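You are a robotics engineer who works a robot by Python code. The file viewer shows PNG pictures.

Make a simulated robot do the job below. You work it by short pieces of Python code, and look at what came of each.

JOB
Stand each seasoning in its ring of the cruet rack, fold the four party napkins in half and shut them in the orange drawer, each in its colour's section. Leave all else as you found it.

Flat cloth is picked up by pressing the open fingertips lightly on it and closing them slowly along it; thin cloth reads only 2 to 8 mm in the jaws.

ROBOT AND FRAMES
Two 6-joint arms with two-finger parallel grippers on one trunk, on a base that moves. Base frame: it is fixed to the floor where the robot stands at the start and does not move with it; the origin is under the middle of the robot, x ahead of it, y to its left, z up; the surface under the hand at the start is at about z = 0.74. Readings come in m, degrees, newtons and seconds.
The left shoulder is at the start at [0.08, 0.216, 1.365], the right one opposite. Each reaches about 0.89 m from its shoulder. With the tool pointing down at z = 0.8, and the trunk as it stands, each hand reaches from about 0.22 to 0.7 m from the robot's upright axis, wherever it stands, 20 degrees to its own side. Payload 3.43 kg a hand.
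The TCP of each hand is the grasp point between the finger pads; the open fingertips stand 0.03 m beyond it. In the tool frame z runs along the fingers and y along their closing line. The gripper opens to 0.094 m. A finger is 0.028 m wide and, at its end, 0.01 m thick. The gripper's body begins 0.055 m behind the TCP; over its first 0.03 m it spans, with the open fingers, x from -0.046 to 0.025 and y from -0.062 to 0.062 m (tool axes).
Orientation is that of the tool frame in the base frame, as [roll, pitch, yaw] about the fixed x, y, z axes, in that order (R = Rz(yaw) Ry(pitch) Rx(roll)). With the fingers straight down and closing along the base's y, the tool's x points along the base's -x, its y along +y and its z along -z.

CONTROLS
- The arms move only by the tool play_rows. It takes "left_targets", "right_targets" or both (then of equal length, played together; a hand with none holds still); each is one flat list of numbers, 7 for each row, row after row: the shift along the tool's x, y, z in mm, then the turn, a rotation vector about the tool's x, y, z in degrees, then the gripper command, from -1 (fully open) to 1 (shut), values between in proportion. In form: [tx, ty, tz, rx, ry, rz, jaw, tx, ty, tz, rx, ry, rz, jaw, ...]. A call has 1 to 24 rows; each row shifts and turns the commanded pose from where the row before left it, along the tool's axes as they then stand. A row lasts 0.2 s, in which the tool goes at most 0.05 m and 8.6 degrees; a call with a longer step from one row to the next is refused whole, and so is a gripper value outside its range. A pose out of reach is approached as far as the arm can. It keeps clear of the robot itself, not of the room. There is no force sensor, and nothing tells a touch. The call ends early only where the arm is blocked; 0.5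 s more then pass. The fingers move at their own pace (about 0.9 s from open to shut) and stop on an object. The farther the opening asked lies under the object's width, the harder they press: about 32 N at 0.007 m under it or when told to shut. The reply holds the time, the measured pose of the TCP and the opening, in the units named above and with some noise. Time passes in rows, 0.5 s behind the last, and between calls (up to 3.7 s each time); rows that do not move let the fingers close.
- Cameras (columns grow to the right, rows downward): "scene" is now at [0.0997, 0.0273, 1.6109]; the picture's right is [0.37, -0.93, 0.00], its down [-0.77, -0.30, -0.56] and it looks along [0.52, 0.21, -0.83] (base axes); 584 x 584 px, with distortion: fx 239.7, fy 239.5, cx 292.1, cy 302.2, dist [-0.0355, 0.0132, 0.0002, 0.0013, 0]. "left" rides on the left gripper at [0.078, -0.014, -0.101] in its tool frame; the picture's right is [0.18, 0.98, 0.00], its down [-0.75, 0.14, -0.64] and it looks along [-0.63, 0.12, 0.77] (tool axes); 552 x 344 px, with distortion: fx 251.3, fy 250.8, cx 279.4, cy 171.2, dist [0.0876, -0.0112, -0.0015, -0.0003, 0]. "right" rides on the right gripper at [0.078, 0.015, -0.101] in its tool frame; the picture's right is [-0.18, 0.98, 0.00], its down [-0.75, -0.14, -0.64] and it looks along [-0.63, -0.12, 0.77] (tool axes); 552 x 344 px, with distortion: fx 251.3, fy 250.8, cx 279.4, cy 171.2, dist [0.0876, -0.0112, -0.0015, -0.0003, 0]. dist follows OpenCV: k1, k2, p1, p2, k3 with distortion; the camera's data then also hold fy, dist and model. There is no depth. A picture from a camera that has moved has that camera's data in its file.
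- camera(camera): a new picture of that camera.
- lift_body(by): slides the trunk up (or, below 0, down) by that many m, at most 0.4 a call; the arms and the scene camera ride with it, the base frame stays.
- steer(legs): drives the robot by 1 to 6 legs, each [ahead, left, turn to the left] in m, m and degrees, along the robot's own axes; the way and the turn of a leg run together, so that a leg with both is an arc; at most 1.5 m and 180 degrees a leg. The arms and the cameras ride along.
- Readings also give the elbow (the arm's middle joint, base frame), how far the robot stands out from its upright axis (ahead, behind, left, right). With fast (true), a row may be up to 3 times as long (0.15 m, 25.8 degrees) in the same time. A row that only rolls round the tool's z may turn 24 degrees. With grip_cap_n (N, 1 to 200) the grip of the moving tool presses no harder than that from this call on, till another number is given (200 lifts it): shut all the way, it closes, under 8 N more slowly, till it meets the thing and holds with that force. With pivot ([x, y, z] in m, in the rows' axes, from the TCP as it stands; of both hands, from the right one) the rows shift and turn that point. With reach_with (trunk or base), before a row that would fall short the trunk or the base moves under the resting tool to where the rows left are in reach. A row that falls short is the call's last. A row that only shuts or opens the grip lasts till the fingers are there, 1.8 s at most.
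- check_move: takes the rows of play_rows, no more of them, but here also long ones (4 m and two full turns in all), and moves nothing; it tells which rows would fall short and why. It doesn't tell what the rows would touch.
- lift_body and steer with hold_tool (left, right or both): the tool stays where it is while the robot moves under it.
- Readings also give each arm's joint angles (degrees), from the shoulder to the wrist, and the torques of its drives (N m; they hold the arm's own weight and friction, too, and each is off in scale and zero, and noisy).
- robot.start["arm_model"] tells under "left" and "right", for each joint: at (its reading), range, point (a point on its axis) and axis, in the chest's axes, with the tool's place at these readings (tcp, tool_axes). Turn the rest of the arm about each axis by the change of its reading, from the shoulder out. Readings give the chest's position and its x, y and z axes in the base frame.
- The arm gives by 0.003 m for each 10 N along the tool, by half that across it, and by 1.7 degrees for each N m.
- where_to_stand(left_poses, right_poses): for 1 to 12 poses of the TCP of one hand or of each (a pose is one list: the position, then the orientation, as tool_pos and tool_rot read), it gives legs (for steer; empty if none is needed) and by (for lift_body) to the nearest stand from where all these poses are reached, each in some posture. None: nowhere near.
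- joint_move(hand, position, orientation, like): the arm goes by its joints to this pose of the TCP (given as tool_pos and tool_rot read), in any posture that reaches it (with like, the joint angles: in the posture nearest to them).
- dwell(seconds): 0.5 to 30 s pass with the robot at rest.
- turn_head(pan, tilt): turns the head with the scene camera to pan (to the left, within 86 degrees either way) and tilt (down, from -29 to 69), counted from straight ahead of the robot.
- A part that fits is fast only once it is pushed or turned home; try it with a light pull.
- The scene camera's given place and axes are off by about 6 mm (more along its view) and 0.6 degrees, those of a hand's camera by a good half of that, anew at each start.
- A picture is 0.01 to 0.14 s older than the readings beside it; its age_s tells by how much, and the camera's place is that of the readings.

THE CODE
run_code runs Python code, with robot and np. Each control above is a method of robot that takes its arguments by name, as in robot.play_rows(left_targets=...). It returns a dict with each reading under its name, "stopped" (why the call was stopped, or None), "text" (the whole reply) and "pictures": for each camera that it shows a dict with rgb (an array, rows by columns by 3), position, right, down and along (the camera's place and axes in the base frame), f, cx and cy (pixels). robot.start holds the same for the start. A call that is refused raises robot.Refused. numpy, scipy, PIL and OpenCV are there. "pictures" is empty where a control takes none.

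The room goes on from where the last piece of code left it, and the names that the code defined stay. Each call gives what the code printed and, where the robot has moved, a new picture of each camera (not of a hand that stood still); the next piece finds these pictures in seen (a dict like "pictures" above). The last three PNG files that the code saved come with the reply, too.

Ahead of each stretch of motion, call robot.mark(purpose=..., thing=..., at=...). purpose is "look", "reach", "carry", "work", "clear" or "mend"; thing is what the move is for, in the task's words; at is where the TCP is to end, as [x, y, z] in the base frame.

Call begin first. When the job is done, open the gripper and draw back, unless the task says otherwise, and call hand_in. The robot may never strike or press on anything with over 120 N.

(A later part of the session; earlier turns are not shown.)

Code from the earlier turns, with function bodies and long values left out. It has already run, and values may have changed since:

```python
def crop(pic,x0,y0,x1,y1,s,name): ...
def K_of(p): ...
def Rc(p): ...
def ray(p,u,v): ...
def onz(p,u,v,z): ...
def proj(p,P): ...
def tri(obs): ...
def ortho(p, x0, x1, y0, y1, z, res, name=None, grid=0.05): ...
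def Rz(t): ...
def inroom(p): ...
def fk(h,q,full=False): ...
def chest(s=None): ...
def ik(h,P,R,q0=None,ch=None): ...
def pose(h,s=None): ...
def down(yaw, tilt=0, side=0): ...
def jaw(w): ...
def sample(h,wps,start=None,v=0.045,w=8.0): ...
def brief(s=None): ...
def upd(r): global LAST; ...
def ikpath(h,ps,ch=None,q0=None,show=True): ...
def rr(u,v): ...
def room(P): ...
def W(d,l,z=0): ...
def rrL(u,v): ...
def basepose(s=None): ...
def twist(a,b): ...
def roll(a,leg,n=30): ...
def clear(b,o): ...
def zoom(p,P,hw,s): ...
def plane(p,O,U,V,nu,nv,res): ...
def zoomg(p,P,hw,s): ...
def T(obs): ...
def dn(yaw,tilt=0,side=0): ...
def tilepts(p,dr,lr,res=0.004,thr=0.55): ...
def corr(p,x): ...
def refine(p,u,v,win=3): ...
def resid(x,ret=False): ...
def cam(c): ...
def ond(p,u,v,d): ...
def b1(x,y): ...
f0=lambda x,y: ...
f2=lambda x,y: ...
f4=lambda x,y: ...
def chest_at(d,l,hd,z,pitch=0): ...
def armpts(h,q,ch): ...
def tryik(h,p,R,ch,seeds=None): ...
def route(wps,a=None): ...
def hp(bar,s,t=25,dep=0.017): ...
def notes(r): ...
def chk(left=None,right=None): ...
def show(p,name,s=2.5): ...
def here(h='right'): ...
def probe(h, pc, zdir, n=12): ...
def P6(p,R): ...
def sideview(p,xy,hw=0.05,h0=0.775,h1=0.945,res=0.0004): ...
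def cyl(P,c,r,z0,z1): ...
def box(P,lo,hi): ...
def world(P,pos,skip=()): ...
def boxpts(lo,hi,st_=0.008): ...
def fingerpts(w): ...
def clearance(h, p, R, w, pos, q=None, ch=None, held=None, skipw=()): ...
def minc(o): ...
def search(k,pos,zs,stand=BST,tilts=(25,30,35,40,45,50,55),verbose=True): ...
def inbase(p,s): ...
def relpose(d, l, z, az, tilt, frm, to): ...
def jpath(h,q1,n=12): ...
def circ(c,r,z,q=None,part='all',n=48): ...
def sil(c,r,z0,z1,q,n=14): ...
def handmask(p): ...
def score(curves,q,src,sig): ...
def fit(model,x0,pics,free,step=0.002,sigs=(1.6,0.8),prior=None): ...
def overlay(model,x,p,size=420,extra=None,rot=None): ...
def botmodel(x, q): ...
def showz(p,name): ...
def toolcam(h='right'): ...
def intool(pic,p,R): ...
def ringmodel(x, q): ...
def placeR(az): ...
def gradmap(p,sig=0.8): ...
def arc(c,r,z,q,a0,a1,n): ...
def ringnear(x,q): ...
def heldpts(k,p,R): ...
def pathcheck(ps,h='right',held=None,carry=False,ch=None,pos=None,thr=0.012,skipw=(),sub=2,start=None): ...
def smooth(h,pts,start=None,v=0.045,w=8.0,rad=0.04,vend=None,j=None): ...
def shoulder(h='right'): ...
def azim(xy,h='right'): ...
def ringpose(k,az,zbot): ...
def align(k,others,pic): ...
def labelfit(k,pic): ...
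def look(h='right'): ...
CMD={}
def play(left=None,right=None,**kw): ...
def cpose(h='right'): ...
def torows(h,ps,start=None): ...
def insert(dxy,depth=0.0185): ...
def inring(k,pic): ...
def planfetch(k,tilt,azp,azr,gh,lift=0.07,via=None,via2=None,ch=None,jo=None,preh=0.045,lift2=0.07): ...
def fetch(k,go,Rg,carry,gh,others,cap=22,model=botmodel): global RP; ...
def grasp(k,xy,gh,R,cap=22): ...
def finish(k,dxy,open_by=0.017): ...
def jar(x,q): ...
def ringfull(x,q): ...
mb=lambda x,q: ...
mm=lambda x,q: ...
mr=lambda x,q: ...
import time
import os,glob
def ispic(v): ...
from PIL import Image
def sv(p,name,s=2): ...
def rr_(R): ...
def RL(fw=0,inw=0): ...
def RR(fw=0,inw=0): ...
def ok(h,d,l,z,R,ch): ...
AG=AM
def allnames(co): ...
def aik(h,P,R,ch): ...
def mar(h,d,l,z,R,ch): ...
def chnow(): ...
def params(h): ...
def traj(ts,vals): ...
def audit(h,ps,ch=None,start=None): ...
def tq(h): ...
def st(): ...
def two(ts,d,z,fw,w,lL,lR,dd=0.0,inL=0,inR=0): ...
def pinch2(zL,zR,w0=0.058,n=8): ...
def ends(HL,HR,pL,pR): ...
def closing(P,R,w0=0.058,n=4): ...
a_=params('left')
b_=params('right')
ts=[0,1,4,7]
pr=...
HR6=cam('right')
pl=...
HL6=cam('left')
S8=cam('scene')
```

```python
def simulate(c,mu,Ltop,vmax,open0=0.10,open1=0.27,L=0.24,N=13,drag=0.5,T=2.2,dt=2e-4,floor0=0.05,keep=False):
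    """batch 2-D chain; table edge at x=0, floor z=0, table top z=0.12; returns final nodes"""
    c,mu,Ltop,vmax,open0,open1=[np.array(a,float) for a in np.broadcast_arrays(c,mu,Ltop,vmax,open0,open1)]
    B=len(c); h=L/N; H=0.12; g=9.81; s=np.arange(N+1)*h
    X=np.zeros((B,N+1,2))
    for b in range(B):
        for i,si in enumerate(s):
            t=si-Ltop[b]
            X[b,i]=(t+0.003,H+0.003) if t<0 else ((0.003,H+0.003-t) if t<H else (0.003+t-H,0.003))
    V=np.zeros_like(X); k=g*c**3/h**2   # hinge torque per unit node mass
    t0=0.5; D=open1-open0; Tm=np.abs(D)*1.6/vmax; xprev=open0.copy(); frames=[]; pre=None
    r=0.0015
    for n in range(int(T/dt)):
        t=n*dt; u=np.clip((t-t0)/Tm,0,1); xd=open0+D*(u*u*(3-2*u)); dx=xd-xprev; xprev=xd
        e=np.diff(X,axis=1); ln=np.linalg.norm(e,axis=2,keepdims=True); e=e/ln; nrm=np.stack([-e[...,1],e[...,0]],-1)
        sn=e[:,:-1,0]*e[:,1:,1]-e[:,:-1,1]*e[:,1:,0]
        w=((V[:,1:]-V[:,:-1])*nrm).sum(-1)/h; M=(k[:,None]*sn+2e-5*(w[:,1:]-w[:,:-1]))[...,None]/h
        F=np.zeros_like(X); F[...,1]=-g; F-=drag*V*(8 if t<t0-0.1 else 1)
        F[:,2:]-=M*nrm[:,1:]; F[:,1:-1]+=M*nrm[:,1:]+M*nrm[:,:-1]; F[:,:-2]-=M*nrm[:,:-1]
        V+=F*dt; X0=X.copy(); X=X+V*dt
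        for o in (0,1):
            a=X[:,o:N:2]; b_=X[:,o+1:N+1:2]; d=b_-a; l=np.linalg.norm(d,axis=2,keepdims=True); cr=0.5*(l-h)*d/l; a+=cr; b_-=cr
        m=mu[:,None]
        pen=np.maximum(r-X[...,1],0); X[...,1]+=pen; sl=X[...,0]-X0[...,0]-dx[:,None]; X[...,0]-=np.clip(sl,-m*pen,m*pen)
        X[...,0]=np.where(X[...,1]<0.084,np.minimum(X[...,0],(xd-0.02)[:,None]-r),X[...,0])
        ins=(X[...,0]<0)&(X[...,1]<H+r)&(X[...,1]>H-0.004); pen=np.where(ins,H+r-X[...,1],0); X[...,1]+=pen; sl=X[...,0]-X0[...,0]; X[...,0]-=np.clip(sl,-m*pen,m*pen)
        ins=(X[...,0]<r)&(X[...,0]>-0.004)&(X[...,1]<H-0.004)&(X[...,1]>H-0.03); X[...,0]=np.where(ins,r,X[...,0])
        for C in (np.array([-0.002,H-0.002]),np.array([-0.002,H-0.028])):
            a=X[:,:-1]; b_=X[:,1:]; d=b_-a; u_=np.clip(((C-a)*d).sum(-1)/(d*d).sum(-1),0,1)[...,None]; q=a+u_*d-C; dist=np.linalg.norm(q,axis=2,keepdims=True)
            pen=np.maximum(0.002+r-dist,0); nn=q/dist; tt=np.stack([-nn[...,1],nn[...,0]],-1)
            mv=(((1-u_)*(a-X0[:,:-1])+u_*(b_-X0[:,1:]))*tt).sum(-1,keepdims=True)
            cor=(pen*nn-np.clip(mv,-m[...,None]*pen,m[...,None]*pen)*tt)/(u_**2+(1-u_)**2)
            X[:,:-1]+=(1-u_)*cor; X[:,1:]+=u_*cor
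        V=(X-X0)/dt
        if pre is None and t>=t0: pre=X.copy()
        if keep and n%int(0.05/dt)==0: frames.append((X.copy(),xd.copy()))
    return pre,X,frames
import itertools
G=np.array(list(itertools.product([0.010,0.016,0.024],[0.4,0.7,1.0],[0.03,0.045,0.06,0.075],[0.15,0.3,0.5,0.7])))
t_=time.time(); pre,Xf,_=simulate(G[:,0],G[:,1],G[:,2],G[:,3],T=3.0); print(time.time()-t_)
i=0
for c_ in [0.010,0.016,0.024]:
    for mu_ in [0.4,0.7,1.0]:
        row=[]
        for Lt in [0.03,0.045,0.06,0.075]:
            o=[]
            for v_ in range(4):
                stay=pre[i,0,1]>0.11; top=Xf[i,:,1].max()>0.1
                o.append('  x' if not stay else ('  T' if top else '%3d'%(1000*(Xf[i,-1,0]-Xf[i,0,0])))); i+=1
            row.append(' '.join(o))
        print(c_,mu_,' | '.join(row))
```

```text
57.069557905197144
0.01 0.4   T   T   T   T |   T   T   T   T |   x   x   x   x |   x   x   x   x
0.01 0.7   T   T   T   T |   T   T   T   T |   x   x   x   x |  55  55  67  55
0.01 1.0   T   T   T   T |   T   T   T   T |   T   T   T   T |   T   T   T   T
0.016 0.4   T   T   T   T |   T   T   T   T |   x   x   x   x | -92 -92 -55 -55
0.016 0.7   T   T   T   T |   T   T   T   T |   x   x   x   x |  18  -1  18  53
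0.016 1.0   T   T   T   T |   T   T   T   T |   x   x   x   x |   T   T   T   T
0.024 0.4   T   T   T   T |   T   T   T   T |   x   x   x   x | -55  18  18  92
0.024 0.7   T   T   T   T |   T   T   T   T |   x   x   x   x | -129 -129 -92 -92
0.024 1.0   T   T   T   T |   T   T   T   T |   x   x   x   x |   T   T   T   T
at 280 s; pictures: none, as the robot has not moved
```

```python
def init_drape(Ltop,h,N,H=0.12,rc=0.012,rf=0.02,bulge=0.0):
    y=H+0.006
    pts=[(-Ltop+t,y) for t in np.linspace(0,Ltop-0.004,60)]
    pts+=[(-0.004+rc*np.sin(a),y-rc+rc*np.cos(a)) for a in np.linspace(0,np.pi/2,30)]
    x=-0.004+rc; pts+=[(x,z) for z in np.linspace(y-rc,0.002+rf,100)]
    pts+=[(x+rf-rf*np.cos(a),0.002+rf-rf*np.sin(a)) for a in np.linspace(0,np.pi/2,40)]
    pts+=[(x+rf+t,0.002) for t in np.linspace(0,0.2,300)]
    pts=np.array(pts); out=[pts[0]]; j=0
    while len(out)<N+1:
        j+=1
        if np.linalg.norm(pts[j]-out[-1])>=h:
            d=pts[j]-out[-1]; out.append(out[-1]+d/np.linalg.norm(d)*h)
    return np.array(out)
def simulate(c,mu,Ltop,vmax,open0=0.10,open1=0.27,L=0.24,N=13,drag=0.5,T=2.2,dt=2e-4,keep=False,rc=0.002):
    c,mu,Ltop,vmax,open0,open1=[np.array(a,float) for a in np.broadcast_arrays(c,mu,Ltop,vmax,open0,open1)]
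    B=len(c); h=L/N; H=0.12; g=9.81
    X=np.array([init_drape(Ltop[b],h,N) for b in range(B)])
    V=np.zeros_like(X); k=g*c**3/h**2
    t0=0.6; D=open1-open0; Tm=np.abs(D)*1.5/vmax; xprev=open0.copy(); frames=[]; pre=None; r=0.0015
    for n in range(int(T/dt)):
        t=n*dt; u=np.clip((t-t0)/Tm,0,1); xd=open0+D*(u*u*(3-2*u)); dx=xd-xprev; xprev=xd
        e=np.diff(X,axis=1); ln=np.linalg.norm(e,axis=2,keepdims=True); e=e/ln; nrm=np.stack([-e[...,1],e[...,0]],-1)
        sn=e[:,:-1,0]*e[:,1:,1]-e[:,:-1,1]*e[:,1:,0]
        w=((V[:,1:]-V[:,:-1])*nrm).sum(-1)/h; M=(k[:,None]*sn+1e-3*(w[:,1:]-w[:,:-1]))[...,None]/h
        F=np.zeros_like(X); F[...,1]=-g; F-=V*(40 if t<0.25 else drag)
        F[:,2:]-=M*nrm[:,1:]; F[:,1:-1]+=M*nrm[:,1:]+M*nrm[:,:-1]; F[:,:-2]-=M*nrm[:,:-1]
        V+=F*dt; X0=X.copy(); X=X+V*dt
        for o in (0,1):
            a=X[:,o:N:2]; b_=X[:,o+1:N+1:2]; d=b_-a; l=np.linalg.norm(d,axis=2,keepdims=True); cr=0.5*(l-h)*d/l; a+=cr; b_-=cr
        m=mu[:,None]
        pen=np.maximum(r-X[...,1],0); X[...,1]+=pen; sl=X[...,0]-X0[...,0]-dx[:,None]; X[...,0]-=np.clip(sl,-m*pen,m*pen)
        X[...,0]=np.where(X[...,1]<0.084,np.minimum(X[...,0],(xd-0.02)[:,None]-r),X[...,0])
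        ins=(X[...,0]<-rc)&(X[...,1]<H+r)&(X[...,1]>H-0.004); pen=np.where(ins,H+r-X[...,1],0); X[...,1]+=pen; sl=X[...,0]-X0[...,0]; X[...,0]-=np.clip(sl,-m*pen,m*pen)
        ins=(X[...,0]<r)&(X[...,0]>-0.004)&(X[...,1]<H-0.004)&(X[...,1]>H-0.03); X[...,0]=np.where(ins,r,X[...,0])
        for C in (np.array([-rc,H-rc]),np.array([-rc,H-0.03+rc])):
            a=X[:,:-1]; b_=X[:,1:]; d=b_-a; u_=np.clip(((C-a)*d).sum(-1)/(d*d).sum(-1),0,1)[...,None]; q=a+u_*d-C; dist=np.linalg.norm(q,axis=2,keepdims=True)
            pen=np.maximum(rc+r-dist,0); pen=pen*(pen>=pen.max(axis=1,keepdims=True)); pen=pen/np.maximum((pen>0).sum(axis=1,keepdims=True),1)
            nn=q/dist; tt=np.stack([-nn[...,1],nn[...,0]],-1)
            mv=(((1-u_)*(a-X0[:,:-1])+u_*(b_-X0[:,1:]))*tt).sum(-1,keepdims=True)
            cor=(pen*nn-np.clip(mv,-m[...,None]*pen,m[...,None]*pen)*tt)/(u_**2+(1-u_)**2)
            X[:,:-1]+=(1-u_)*cor; X[:,1:]+=u_*cor
        V=(X-X0)/dt
        if pre is None and t>=t0: pre=X.copy()
        if keep and n%int(round(0.05/dt))==0: frames.append((X.copy(),xd.copy()))
    return pre,X,frames
cs=[0.010,0.016,0.024]; mus=[0.4,0.7,1.0]; Ls=[0.025,0.035,0.045,0.06,0.075]; vs=[0.15,0.3,0.5,0.7]
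G=np.array(list(itertools.product(cs,mus,Ls,vs)))
t_=time.time(); pre,Xf,FR=simulate(G[:,0],G[:,1],G[:,2],G[:,3],T=2.8,keep=True); print(time.time()-t_)
def table(pre,Xf):
    i=0
    for c_ in cs:
        for mu_ in mus:
            row=[]
            for Lt in Ls:
                o=[]
                for v_ in vs:
                    stay=pre[i,0,1]>0.11; top=Xf[i,:,1].max()>0.1
                    o.append('  x' if not stay else ('  T' if top else '%3d'%(1000*(Xf[i,-1,0]-Xf[i,0,0])))); i+=1
                row.append(' '.join(o))
            print(c_,mu_,' | '.join(row))
table(pre,Xf)
```

```text
73.61994457244873
0.01 0.4   T   T   T   T |   T   T   T   T |   x   x   x   x |   T 195 129  92 |   T   T   T   T
0.01 0.7   T   T   T   T |   x   x   x   x |  12 -18   0  18 |   T   T   T   T |   T   T   T   T
0.01 1.0 -12  -8   0 -16 |   x   x   x   x |   T   T   T   T |   T   T   T   T |   T   T   T   T
0.016 0.4   T   T   T   T |   T   T   T   T |   x   x   x   x |   T 129  92  92 |   T   T   T   T
0.016 0.7 129   T   T -154 |   T   T   T   T |  18  18  18   7 |   T   T   T   T |   T   T   T   T
0.016 1.0   T   T   T   T |   T   T   T   T |   T   T   T   T |   T   T   T   T |   T   T   T   T
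0.024 0.4   T   T   T   T |   T   T -166  80 |   x   x   x   x |  92  92 129  92 |   T   T  18  18
0.024 0.7   T   T   T   T |   T   T   T   T |   T -18   T -18 |   T   T   T   T |   T   T   T   T
0.024 1.0   T   T   T   T |   x   x   x   x |   T   T   T   T |   T   T   T   T |   T   T   T   T
at 280 s; pictures: none, as the robot has not moved
```

```python
import cv2
def plotframes(FR,idx,name,f0=0,f1=None,step=1):
    im=np.full((260*((len(idx)+2)//3),1350,3),255,np.uint8)
    for k_,b in enumerate(idx):
        ox=450*(k_%3)+110; oy=260*(k_//3)+230; P_=lambda x,z:(int(ox+x*1200),int(oy-z*1200))
        cv2.rectangle(im,P_(-0.09,0.12),P_(0,0.09),(90,90,90),-1); cv2.line(im,P_(-0.09,0),P_(0.27,0),(0,0,0),1)
        fr=FR[f0:f1:step]
        for j,(X,xd) in enumerate(fr):
            col=tuple(int(v) for v in cv2.applyColorMap(np.uint8([[255*j/max(1,len(fr)-1)]]),cv2.COLORMAP_JET)[0,0][::-1])
            cv2.polylines(im,[np.int32([P_(*p) for p in X[b]])],False,col,1,cv2.LINE_AA)
        cv2.putText(im,str(G[b]),(ox-100,oy-200),0,0.5,(0,0,0),1)
    Image.fromarray(im).save(name)
ix=lambda *v: int(np.where((np.abs(G-np.array(v))<1e-9).all(1))[0][0])
plotframes(FR,[ix(0.016,0.7,0.045,0.5),ix(0.016,0.4,0.025,0.5),ix(0.016,0.4,0.06,0.5),ix(0.016,0.4,0.045,0.5),ix(0.016,0.7,0.035,0.15),ix(0.024,0.4,0.06,0.3)],'a.png',0,30)
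```

```text
at 280 s; pictures: a.png
```

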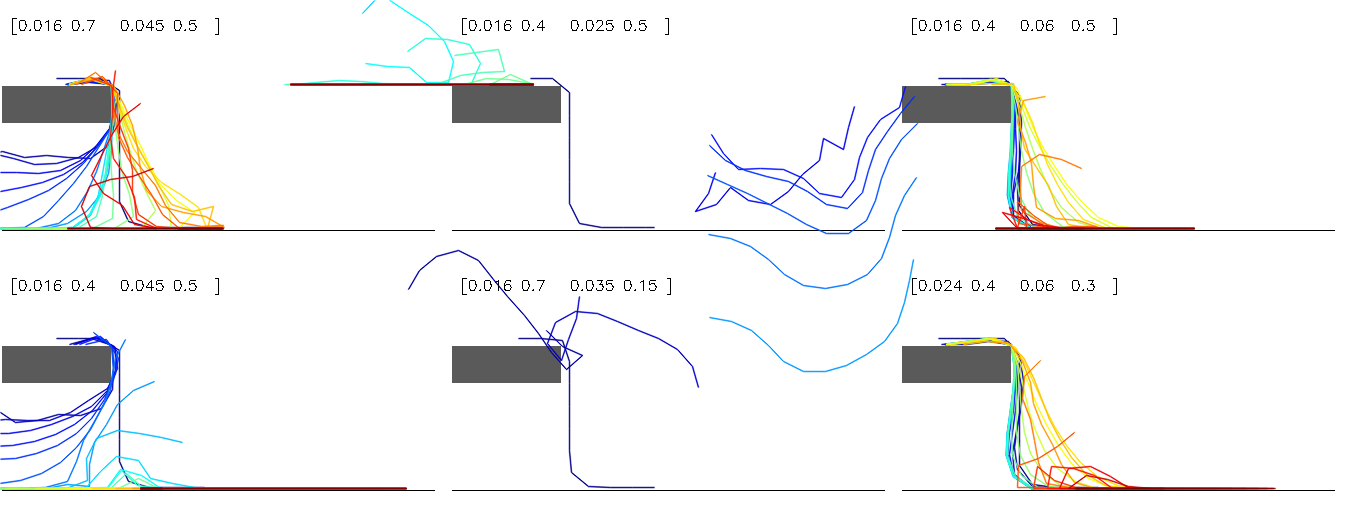

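```python
import importlib.util
for m_ in ['numba','matplotlib','torch','jax','cffi','Cython']:
    print(m_, importlib.util.find_spec(m_) is not None)
print(os.cpu_count(), np.__version__)
```

```text
numba False
matplotlib False
torch False
jax False
cffi False
Cython False
2 2.3.5
at 280 s; pictures: none, as the robot has not moved
```

```python
def sim3(X,c,mu,xd_fn,hand_fn=None,T=2.0,dt=2.5e-4,drag=0.5,bd=2e-3,rc=0.002,keep=0.04,settle=0.25,cd=0.0):
    X=X.copy(); B,N1,_=X.shape; N=N1-1; h=np.linalg.norm(X[0,1]-X[0,0]); H=0.12; g=9.81; r=0.0015
    c,mu,drag,bd,cd=[np.broadcast_to(np.array(a,float),(B,)) for a in (c,mu,drag,bd,cd)]
    V=np.zeros_like(X); k=(g*c**3/h**2)[:,None]; m=mu[:,None]; xprev=xd_fn(0); frames=[]
    for n in range(int(T/dt)):
        t=n*dt; xd=xd_fn(t); dx=xd-xprev; xprev=xd
        e=np.diff(X,axis=1); e/=np.linalg.norm(e,axis=2,keepdims=True); nrm=np.stack([-e[...,1],e[...,0]],-1)
        th=np.arctan2(e[:,:-1,0]*e[:,1:,1]-e[:,:-1,1]*e[:,1:,0],(e[:,:-1]*e[:,1:]).sum(-1))
        w=((V[:,1:]-V[:,:-1])*nrm).sum(-1)/h; M=(k*th+bd[:,None]*(w[:,1:]-w[:,:-1]))[...,None]/h
        F=-V*(30 if t<settle else drag[:,None,None]); F[...,1]-=g
        vn=(0.5*(V[:,1:]+V[:,:-1])*nrm).sum(-1); fa=(-0.5*cd[:,None]*vn*np.abs(vn))[...,None]*nrm; F[:,1:]+=fa; F[:,:-1]+=fa
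        F[:,2:]-=M*nrm[:,1:]; F[:,1:-1]+=M*nrm[:,1:]+M*nrm[:,:-1]; F[:,:-2]-=M*nrm[:,:-1]
        V+=F*dt; X0=X.copy(); X=X+V*dt
        hp_=hand_fn(t) if hand_fn else None
        for o in (0,1):
            if hp_ is not None: X[:,:hp_[0].shape[1]]=np.where(hp_[1][:,None,None],hp_[0],X[:,:hp_[0].shape[1]])
            a=X[:,o:N:2]; b_=X[:,o+1:N+1:2]; d=b_-a; l=np.linalg.norm(d,axis=2,keepdims=True); cr=0.5*(l-h)*d/l; a+=cr; b_-=cr
        if hp_ is not None: X[:,:hp_[0].shape[1]]=np.where(hp_[1][:,None,None],hp_[0],X[:,:hp_[0].shape[1]])
        pen=np.maximum(r-X[...,1],0); X[...,1]+=pen; sl=X[...,0]-X0[...,0]-dx[:,None]; X[...,0]-=np.clip(sl,-m*pen,m*pen)
        fx=(xd-0.02)[:,None]-r; ins=(X[...,1]<0.084)&(X[...,0]>fx)&(X[...,0]<fx+0.018)
        up=ins&(0.084-X[...,1]<X[...,0]-fx); X[...,1]=np.where(up,0.084,X[...,1]); X[...,0]=np.where(ins&~up,fx,X[...,0])
        ins=(X[...,0]<-rc)&(X[...,1]<H+r)&(X[...,1]>H-0.004); pen=np.where(ins,H+r-X[...,1],0); X[...,1]+=pen; sl=X[...,0]-X0[...,0]; X[...,0]-=np.clip(sl,-m*pen,m*pen)
        ins=(X[...,0]<r)&(X[...,0]>-0.004)&(X[...,1]<H-0.004)&(X[...,1]>H-0.028); X[...,0]=np.where(ins,r,X[...,0])
        for C in (np.array([-rc,H-rc]),np.array([-rc,H-0.03+rc])):
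            a=X[:,:-1]; b_=X[:,1:]; d=b_-a; u_=np.clip(((C-a)*d).sum(-1)/(d*d).sum(-1),0,1)[...,None]; q=a+u_*d-C; dist=np.linalg.norm(q,axis=2,keepdims=True)
            pen=np.maximum(rc+r-dist,0)
            if not pen.any(): continue
            pen=pen*(pen>=pen.max(axis=1,keepdims=True)); pen=pen/np.maximum((pen>0).sum(axis=1,keepdims=True),1)
            nn=q/dist; tt=np.stack([-nn[...,1],nn[...,0]],-1)
            mv=(((1-u_)*(a-X0[:,:-1])+u_*(b_-X0[:,1:]))*tt).sum(-1,keepdims=True)
            cor=(pen*nn-np.clip(mv,-m[...,None]*pen,m[...,None]*pen)*tt)/(u_**2+(1-u_)**2)
            X[:,:-1]+=(1-u_)*cor; X[:,1:]+=u_*cor
        V=(X-X0)/dt
        if n%int(round(keep/dt))==0: frames.append((X.copy(),xd.copy()))
    return X,frames
def resample(pts,h,N):
    pts=np.array(pts); seg=np.r_[0,np.cumsum(np.linalg.norm(np.diff(pts,axis=0),axis=1))]; s=np.arange(0,seg[-1],0.0003)
    pts=np.c_[np.interp(s,seg,pts[:,0]),np.interp(s,seg,pts[:,1])]; out=[pts[0]]; j=0
    while len(out)<N+1:
        j+=1; d=pts[j]-out[-1]
        if np.linalg.norm(d)>=h: out.append(out[-1]+d/np.linalg.norm(d)*h)
    return np.array(out)
def drape0(Lt,sg,h,N):
    p=[(-Lt,0.126),(-0.004,0.126),(0.005,0.122),(0.009,0.112),(0.009,0.02)]
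    p+=[(0.009+sg*(0.018-0.018*np.cos(a)),0.02-0.018*np.sin(a)) for a in np.linspace(0,np.pi/2,8)]+[(sg*0.3,0.002)]
    return resample(p,h,N)
N_=13; h_=0.24/N_
cs=[0.010,0.016,0.024]; mus=[0.4,0.7,1.0]; Ls=[0.025,0.04,0.055,0.07]; vs=[0.15,0.35,0.7]
G=np.array(list(itertools.product(cs,mus,Ls,vs)))
def ramp(a,b,v,t0=0.6):
    def f(t):
        u=np.clip((t-t0)/(abs(b-a)*1.5/v),0,1); return a+(b-a)*u*u*(3-2*u)
    return f
def table(FR,Xf,i0=15):
    i=0; pre=FR[i0][0]
    for c_ in cs:
        for mu_ in mus:
            row=[]
            for Lt in Ls:
                o=[]
                for v_ in vs:
                    stay=pre[i,0,1]>0.11; top=Xf[i,:,1].max()>0.1
                    o.append('  x' if not stay else ('  T' if top else '%3d'%(1000*np.ptp(Xf[i,:,0])))); i+=1
                row.append(' '.join(o))
            print(c_,mu_,' | '.join(row))
t_=time.time()
Xf,FR=sim3(np.array([drape0(g_[2],1,h_,N_) for g_ in G]),G[:,0],G[:,1],ramp(0.135,0.29,G[:,3]),T=2.7); print('opening'); table(FR,Xf)
Xf2,FR2=sim3(np.array([drape0(g_[2],-1,h_,N_) for g_ in G]),G[:,0],G[:,1],ramp(0.27,0.10,G[:,3]),T=2.7); print('closing'); table(FR2,Xf2)
print(time.time()-t_)
```

```text
opening
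0.01 0.4   x   x   x | 184 184 184 |   T 158 129 | 162 184 129
0.01 0.7 147 184 221 |   T 184 184 |   T   T   T |   T   T   T
0.01 1.0 203 221 239 |   T   T   T |   T   T   T |   T   T   T
0.016 0.4   x   x   x | 183 184 182 |   T 165 147 | 166 183 159
0.016 0.7   x   x   x |   T 184 184 |   T   T   T |   T   T   T
0.016 1.0   x   x   x |   T   T 166 |   T   T   T |   T   T   T
0.024 0.4   x   x   x |   x   x   x | 165 164 166 | 161 158 146
0.024 0.7   x   x   x |   T 169 239 |   T   T   T |   T   T   T
0.024 1.0   x   x   x |   T   T 239 |   T   T   T |   T   T   T
closing
0.01 0.4   x   x   x |   T 203 203 |   T   T   T | 113 177 131
0.01 0.7 240 239 239 |   T   T   T |   T   T   T |   T   T   T
0.01 1.0 229 239 239 |   T   T   T |   T   T   T |   T   T   T
0.016 0.4   x   x   x | 176 237 220 |   T   T   T |   T 112 110
0.016 0.7   x   x   x |   T   T   T |   T   T   T |   T   T   T
0.016 1.0   x   x   x |   T   T   T |   T   T   T |   T   T   T
0.024 0.4   x   x   x | 240 239 239 |   T 239 197 | 144 142 139
0.024 0.7   x   x   x | 239 239 222 |   T   T   T |   T   T   T
0.024 1.0   x   x   x |   T   T   T |   T   T   T |   T   T   T
75.51582622528076
at 280 s; pictures: none, as the robot has not moved
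```

```python
def handcase(G,T=3.0,ang=35,L=0.24,**kw):
    """G rows: c,mu,x0 (touch-down),x1,z1 (release)"""
    h=L/N_; dirv=np.array([np.cos(np.radians(ang)),-np.sin(np.radians(ang))]); X=[]
    for g_ in G:
        tip=np.array([g_[2]-0.012,L-h+0.004]); X.append(resample([tip-dirv*h,tip,tip+[0.012,-0.016],tip+[0.012,-0.5]],h,N_))
    X=np.array(X); P0=X[:,1].copy(); P1=G[:,3:5]
    def hand(t):
        u=np.clip((t-0.4)/1.3,0,1); ux=u*u*(3-2*u); 
        tip=P0+(P1-P0)*np.c_[ux*np.ones(len(G)),ux*np.ones(len(G))]
        return np.stack([tip-dirv*h,tip],1),np.full(len(G),t<2.1)
    return sim3(X,G[:,0],G[:,1],lambda t:np.full(len(G),0.30),hand,T=T,**kw)
cases=[(0.06,0.02,0.135),(0.12,0.02,0.13),(0.12,0.035,0.11),(0.16,0.035,0.11),(0.19,0.035,0.11),(0.22,0.035,0.11),(0.25,0.035,0.11),(0.016,0.06,0.10),(0.016,0.12,0.075),(0.016,0.15,0.065)]
G=np.array([[c_,m_,*k_] for c_ in cs for m_ in (0.4,0.8) for k_ in cases])
Xf,FR=handcase(G)
print(cases)
E=np.ptp(Xf[...,0],axis=1).reshape(6,-1); print(np.round(E*1000).astype(int))
plotframes(FR,[30+k_ for k_ in (1,2,3,4,5,6,7,8,9)],'a.png',50,66)
```

```text
[(0.06, 0.02, 0.135), (0.12, 0.02, 0.13), (0.12, 0.035, 0.11), (0.16, 0.035, 0.11), (0.19, 0.035, 0.11), (0.22, 0.035, 0.11), (0.25, 0.035, 0.11), (0.016, 0.06, 0.1), (0.016, 0.12, 0.075), (0.016, 0.15, 0.065)]
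[[ 55 111  92 129 149 187 176 111 166 185]
 [ 55 127  85 126 155 176 180 111 166 185]
 [ 81 111 111 148 163 240 240 128 185 184]
 [ 78 111 111 136 160 240 214 129 185 184]
 [129 141 124 149 240 240 240 125 178 240]
 [129 139 123 149 240 240 240 124 212 240]]
at 280 s; pictures: a.png
```

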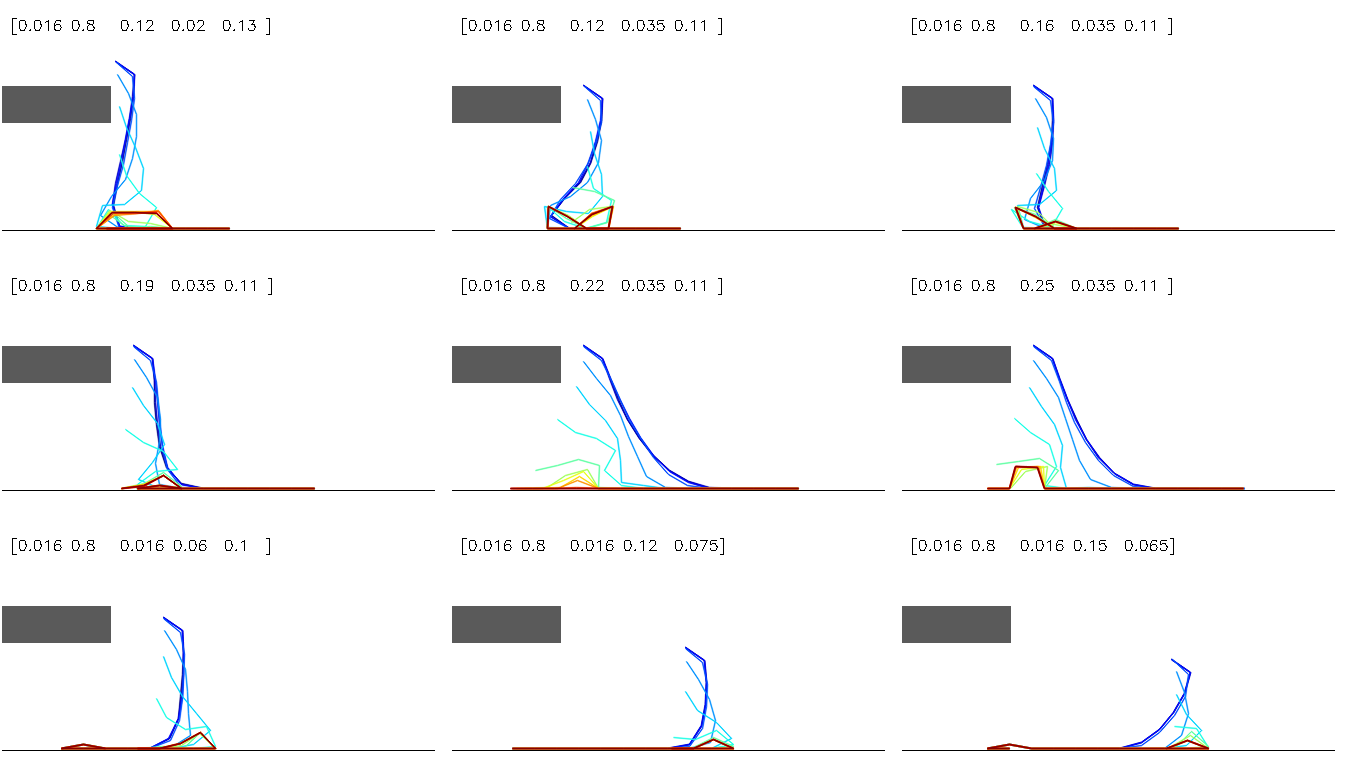

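```python
legs=route([(0.128,0.10,10),(0.14,0.22,23),(0.22,0.37,24),(0.36,0.47,22),(0.49,0.462,22),(0.517,0.430,21.7)])
print(np.round(legs,3))
pl=traj([0,6],[[*params('left'),0.008],[0.60,-0.03,0.88,-90,0,24,0.094]])
audit('left',pl)
print(pathcheck(pl,'left',thr=0.04))
```

```text
{'stool1': 0.119, 'legN': 0.026, 'legN2': 0.05, 'tub1': 0.096, 'tub2': 0.146, 'red': 0.043, 'nut': 0.068, 'legN3': 0.045, 'red2': 0.076, 'red3': 0.074} nut centre 0.339
[[-2.00e-02  1.03e-01  2.16e+01]
 [ 4.60e-02  1.12e-01  1.30e+01]
 [ 1.33e-01  1.06e-01  1.00e+00]
 [ 1.68e-01  3.70e-02 -2.00e+00]
 [ 1.18e-01 -5.60e-02  0.00e+00]
 [ 1.30e-02 -4.00e-02 -3.00e-01]]
left 6 rows; step 0.029 m 2.1 deg; margin (2.5, 'q6', 4) end q [ -31.    5.    0.  126.  -17. -112.  -57.]
rows 6 ik 0.0 q2min 5 q4min 89.9 q6min -113 {}
(np.True_, {})
at 280 s; pictures: none, as the robot has not moved
```

```python
robot.mark(purpose='clear',thing='yellow napkin',at=W(0.60,-0.03,0.88).tolist())
r=play(left=pl); assert not r['bad']
robot.mark(purpose='reach',thing='orange drawer',at=W(1.15,-0.03,0.765).tolist())
r=robot.steer(legs=legs[:4]); upd(r); CMD.clear(); notes(r); print(basepose())
assert r['stopped'] is None
legs2=route([(0.49,0.462,22),(0.517,0.430,21.7)])
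r=robot.steer(legs=legs2); upd(r); CMD.clear(); notes(r); brief(); print(basepose())
print(np.round(params('left'),3),np.round(params('right'),3)); print(np.round(room(chnow()[0]),3),np.round(chnow()[1],3))
S9=cam('scene'); sv(S9,'a.png')
```

```text
[ 0.3582  0.4736 22.6   ]
{'stool1': 0.167, 'legN': 0.056, 'legN2': 0.05, 'tub1': 0.096, 'tub2': 0.146, 'nut': 0.068, 'legN3': 0.096} nut centre 0.339
left [0.4296 1.0266 0.8826] [155.7, 0.0, 153.7] w 0.0936 q [-28.9, 2.2, 0.0, 132.3, -15.8, -113.3, -58.5]
right [0.7656 0.9211 0.8674] [-161.1, 0.7, -26.3] w 0.0494 q [6.1, 16.8, 0.0, 112.9, 5.0, -110.7, -104.9]
t 291.1 base [0.2058, 0.6406, 52.6] chest [0.2419, 0.6319, 1.2375] out [0.612, 0.403, 0.356, 0.386] stopped stopped in leg 2: the robot was blocked; the commanded pose is now the measured one
[ 0.5071  0.4422 21.5   ]
[  0.898   0.657   0.883 -57.4     0.     24.3  ] [  1.131   0.393   0.867 122.36    0.74  -18.899]
[0.534 0.416 1.238] [[ 0.609 -0.793  0.031]
 [ 0.793  0.609 -0.005]
 [-0.015  0.028  1.   ]]
at 291 s; pictures: scene, right, left, a.png
```

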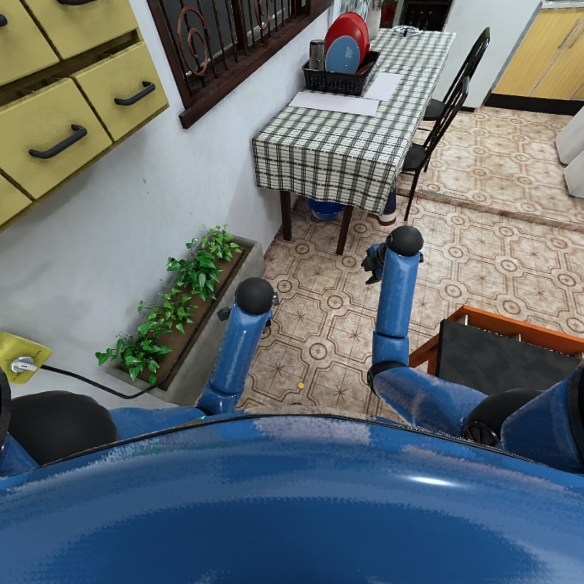

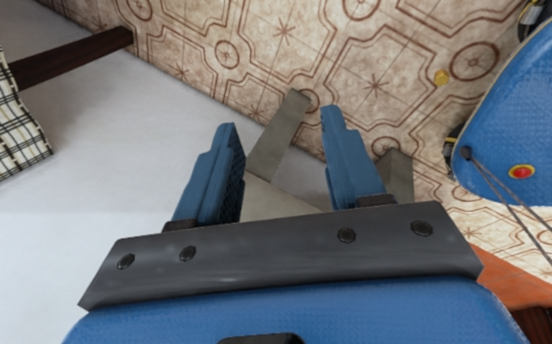

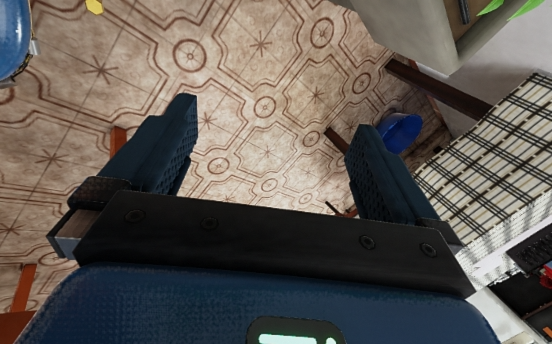

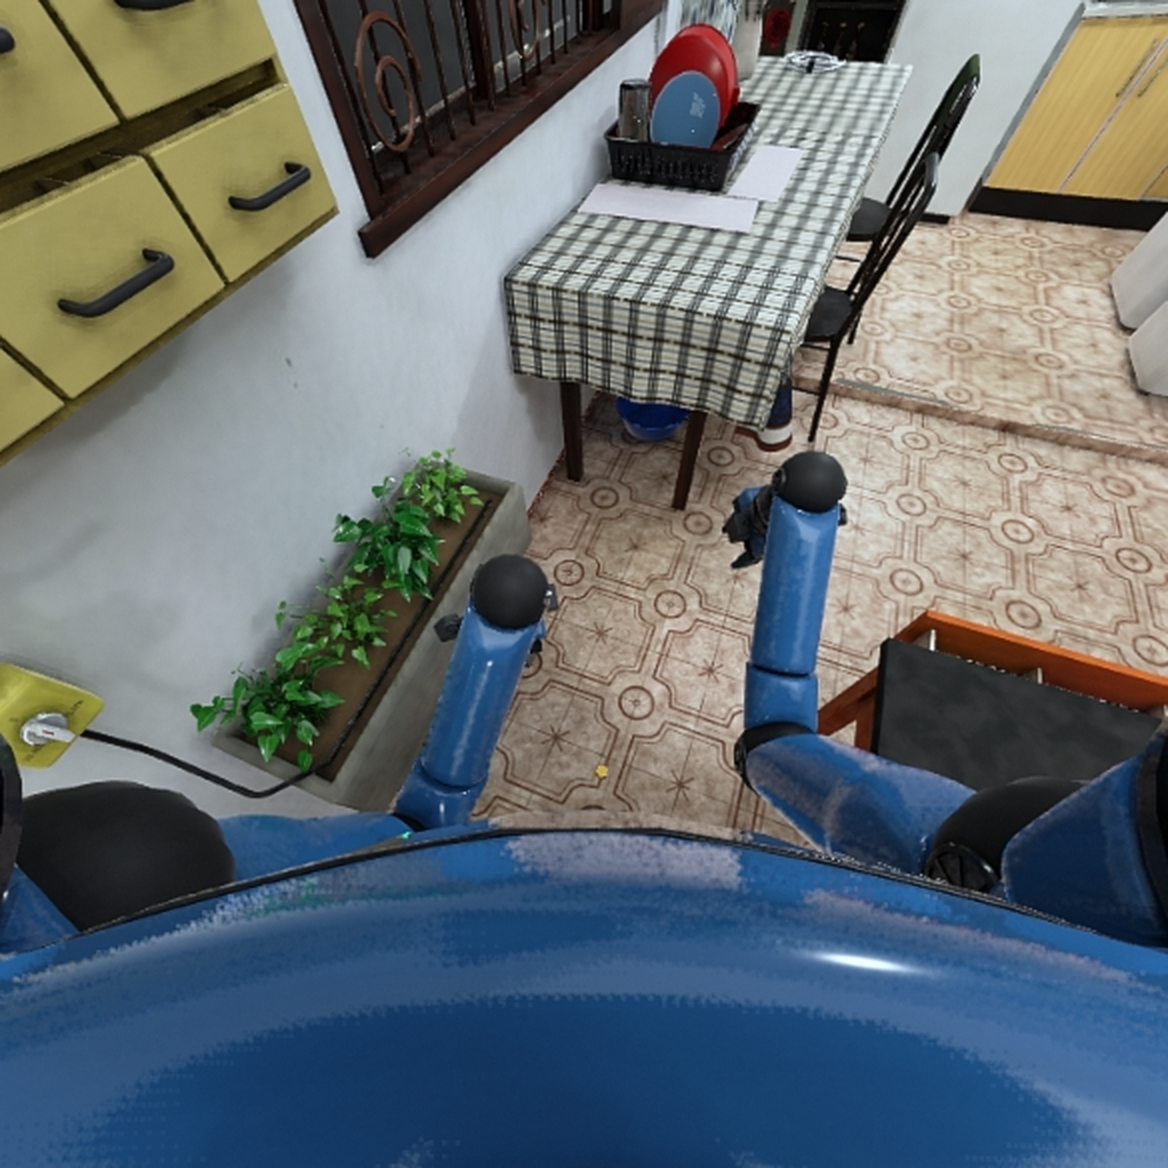

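```python
print(r['text'][:1500])
print(np.round(legs2,3))
HR9=cam('right'); HL9=cam('left'); show(HR9,'b.png')
ortho(inroom(S9),0.9,1.4,-0.35,0.25,0.79,0.0006,'c.png',0.05);
```

```text
t: 291.1
left_tool_pos: [0.4296, 1.0266, 0.8826]
left_tool_rot: [155.7, 0.0, 153.7]
left_gripper_width: 0.0936
left_joint angles: [-28.9, 2.2, 0.0, 132.3, -15.8, -113.3, -58.5]
left_joint torques: [-0.42, 9.04, -0.51, 5.71, -0.31, 0.39, 0.0]
left_elbow: [0.1271, 0.8527, 0.8768]
right_tool_pos: [0.7656, 0.9211, 0.8674]
right_tool_rot: [-161.1, 0.7, -26.3]
right_gripper_width: 0.0494
right_joint angles: [6.1, 16.8, 0.0, 112.9, 5.0, -110.7, -104.9]
right_joint torques: [-0.45, 14.5, -0.51, 5.33, 0.25, 0.56, -0.06]
right_elbow: [0.5214, 0.6721, 0.9036]
trunk travel left (down, up): [-0.573, 0.267]
robot x, y, heading: [0.2058, 0.6406, 52.6]
stands out: [0.612, 0.403, 0.356, 0.386]
chest position: [0.2419, 0.6319, 1.2375]
chest axes: [[0.609, 0.793, -0.0154], [-0.7926, 0.6091, 0.0277], [0.0314, -0.0047, 0.9995]]
head pan, tilt: [0.0, 60.0]
stopped in leg 2: the robot was blocked; the commanded pose is now the measured one
[[ 0.118 -0.061 -0.6  ]
 [ 0.013 -0.04  -0.3  ]]
at 291 s; pictures: b.png, c.png
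```

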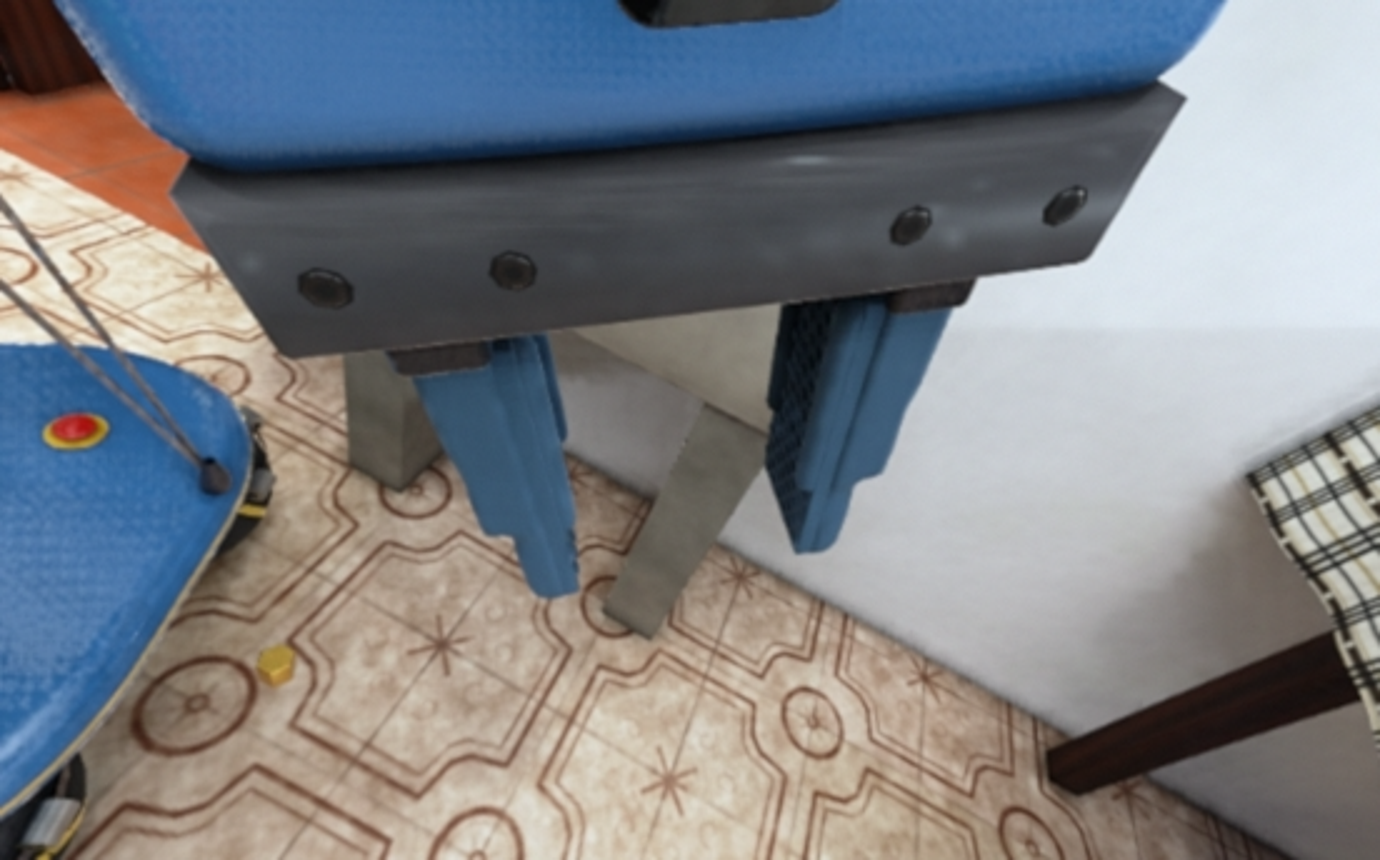

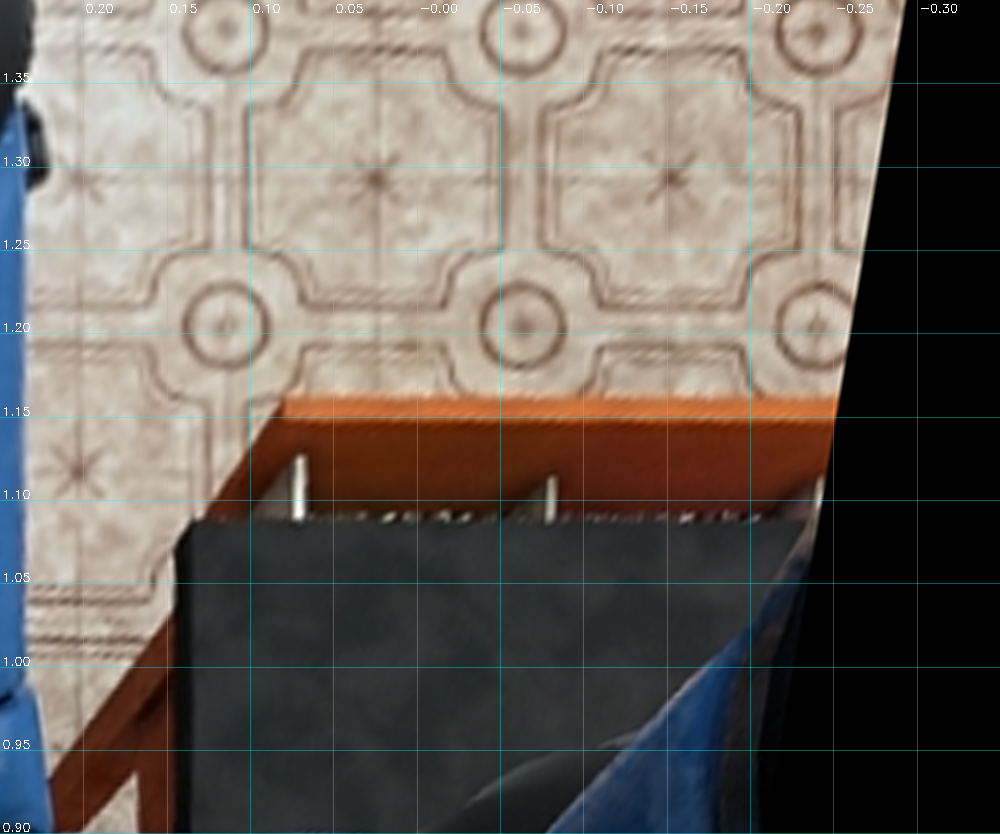

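```python
def tipv(d,l,z,yaw,tilt,side,w):
    R=dn(yaw,tilt,side); p=room(W(d,l,z)-0.03*R[:,2]); return [*p,yaw,tilt,side,w]
def tipnow(h='right'):
    p,R=pose(h); return room(p+0.03*R[:,2])
ch=chnow(); print(np.round(room(ch[0]+ch[1]@AG['right']['S']),3))
pr=traj([0,6,11,14,17,18],[[*params('right'),0.049],tipv(1.14,0.16,0.84,104,0,-14,0.02),tipv(1.14,0.0,0.815,90,0,-10,0),tipv(1.142,-0.012,0.765,90,0,-10,0),tipv(1.15,-0.012,0.739,90,0,-10,0),tipv(1.156,-0.012,0.738,90,0,-10,0)])
pr+=traj([0,6],[tipv(1.156,-0.012,0.738,90,0,-10,0),tipv(1.25,-0.012,0.738,90,0,-28,0)])
audit('right',pr); print(pathcheck(pr[:18],'right',thr=0.03))
for d,t in ((1.30,38),(1.33,43),(1.36,48)):
    v=tipv(d,-0.012,0.738,90,0,-t,0); print(d,mar('right',*v[:3],dn(*v[3:6]),ch))
```

```text
[0.686 0.244 1.23 ]
right 24 rows; step 0.043 m 3.9 deg; margin (-1.9, 'q6', 5) end q [  51.   30.    0.   72.   14.  -76. -120.]
rows 18 ik 5.6 q2min 16 q4min 81.6 q6min -115 {'fing:table': (0.027, 14), 'fing:front': (0.002, 17), 'fing:wall0': (0.026, 16), 'body:table': (0.02, 17)}
(np.False_, {'fing:table': (0.027, 14), 'fing:front': (0.002, 17), 'fing:wall0': (0.026, 16), 'body:table': (0.02, 17)})
1.3 (np.float64(15.632175807614203), 4)
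1.33 (np.float64(8.29889084072881), 4)
1.36 (np.float64(-1.3971874987202284), 4)
at 291 s; pictures: none, as the robot has not moved
```

```python
pr=traj([0,6,11,14,17,18],[[*params('right'),0.049],tipv(1.15,0.16,0.83,104,0,-21,0.02),tipv(1.143,0.0,0.805,90,0,-13,0),tipv(1.143,-0.012,0.762,90,0,-10,0),tipv(1.15,-0.012,0.739,90,0,-10,0),tipv(1.156,-0.012,0.738,90,0,-10,0)])
pr+=traj([0,6],[tipv(1.156,-0.012,0.738,90,0,-10,0),tipv(1.24,-0.012,0.738,90,0,-26,0)])
audit('right',pr); ok_=pathcheck(pr[:18],'right',thr=0.03); print(ok_)
assert ok_[0]
robot.mark(purpose='reach',thing='orange drawer',at=pr[17][0].tolist())
r=play(right=pr[:18]); assert not r['bad']; print(np.round(tipnow(),3),np.round(tq('right'),2))
robot.mark(purpose='work',thing='orange drawer',at=pr[-1][0].tolist())
r=play(right=pr[18:]); print(np.round(tipnow(),3),np.round(tq('right'),2))
r=robot.turn_head(pan=-50,tilt=55); upd(r)
HR9=cam('right'); show(HR9,'b.png'); S9=cam('scene'); sv(S9,'a.png')
```

```text
right 24 rows; step 0.043 m 4.0 deg; margin (4.5, 'q6', 0) end q [  51.   29.    0.   73.   13.  -78. -120.]
rows 18 ik 0.0 q2min 14 q4min 81.6 q6min -111 {'fing:front': (0.002, 17), 'fing:table': (0.028, 13), 'fing:wall0': (0.026, 16), 'body:table': (0.02, 17)}
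(np.True_, {'fing:front': (0.002, 17), 'fing:table': (0.028, 13), 'fing:wall0': (0.026, 16), 'body:table': (0.02, 17)})
[ 1.153 -0.012  0.739] [-3.000e-01  1.747e+01 -5.900e-01  6.580e+00  1.400e-01  2.800e-01
  1.000e-02]
[ 1.235 -0.011  0.739] [-0.57 19.22 -0.56  6.62  0.32  0.64 -0.05]
at 299 s; pictures: scene, right, b.png, a.png
```

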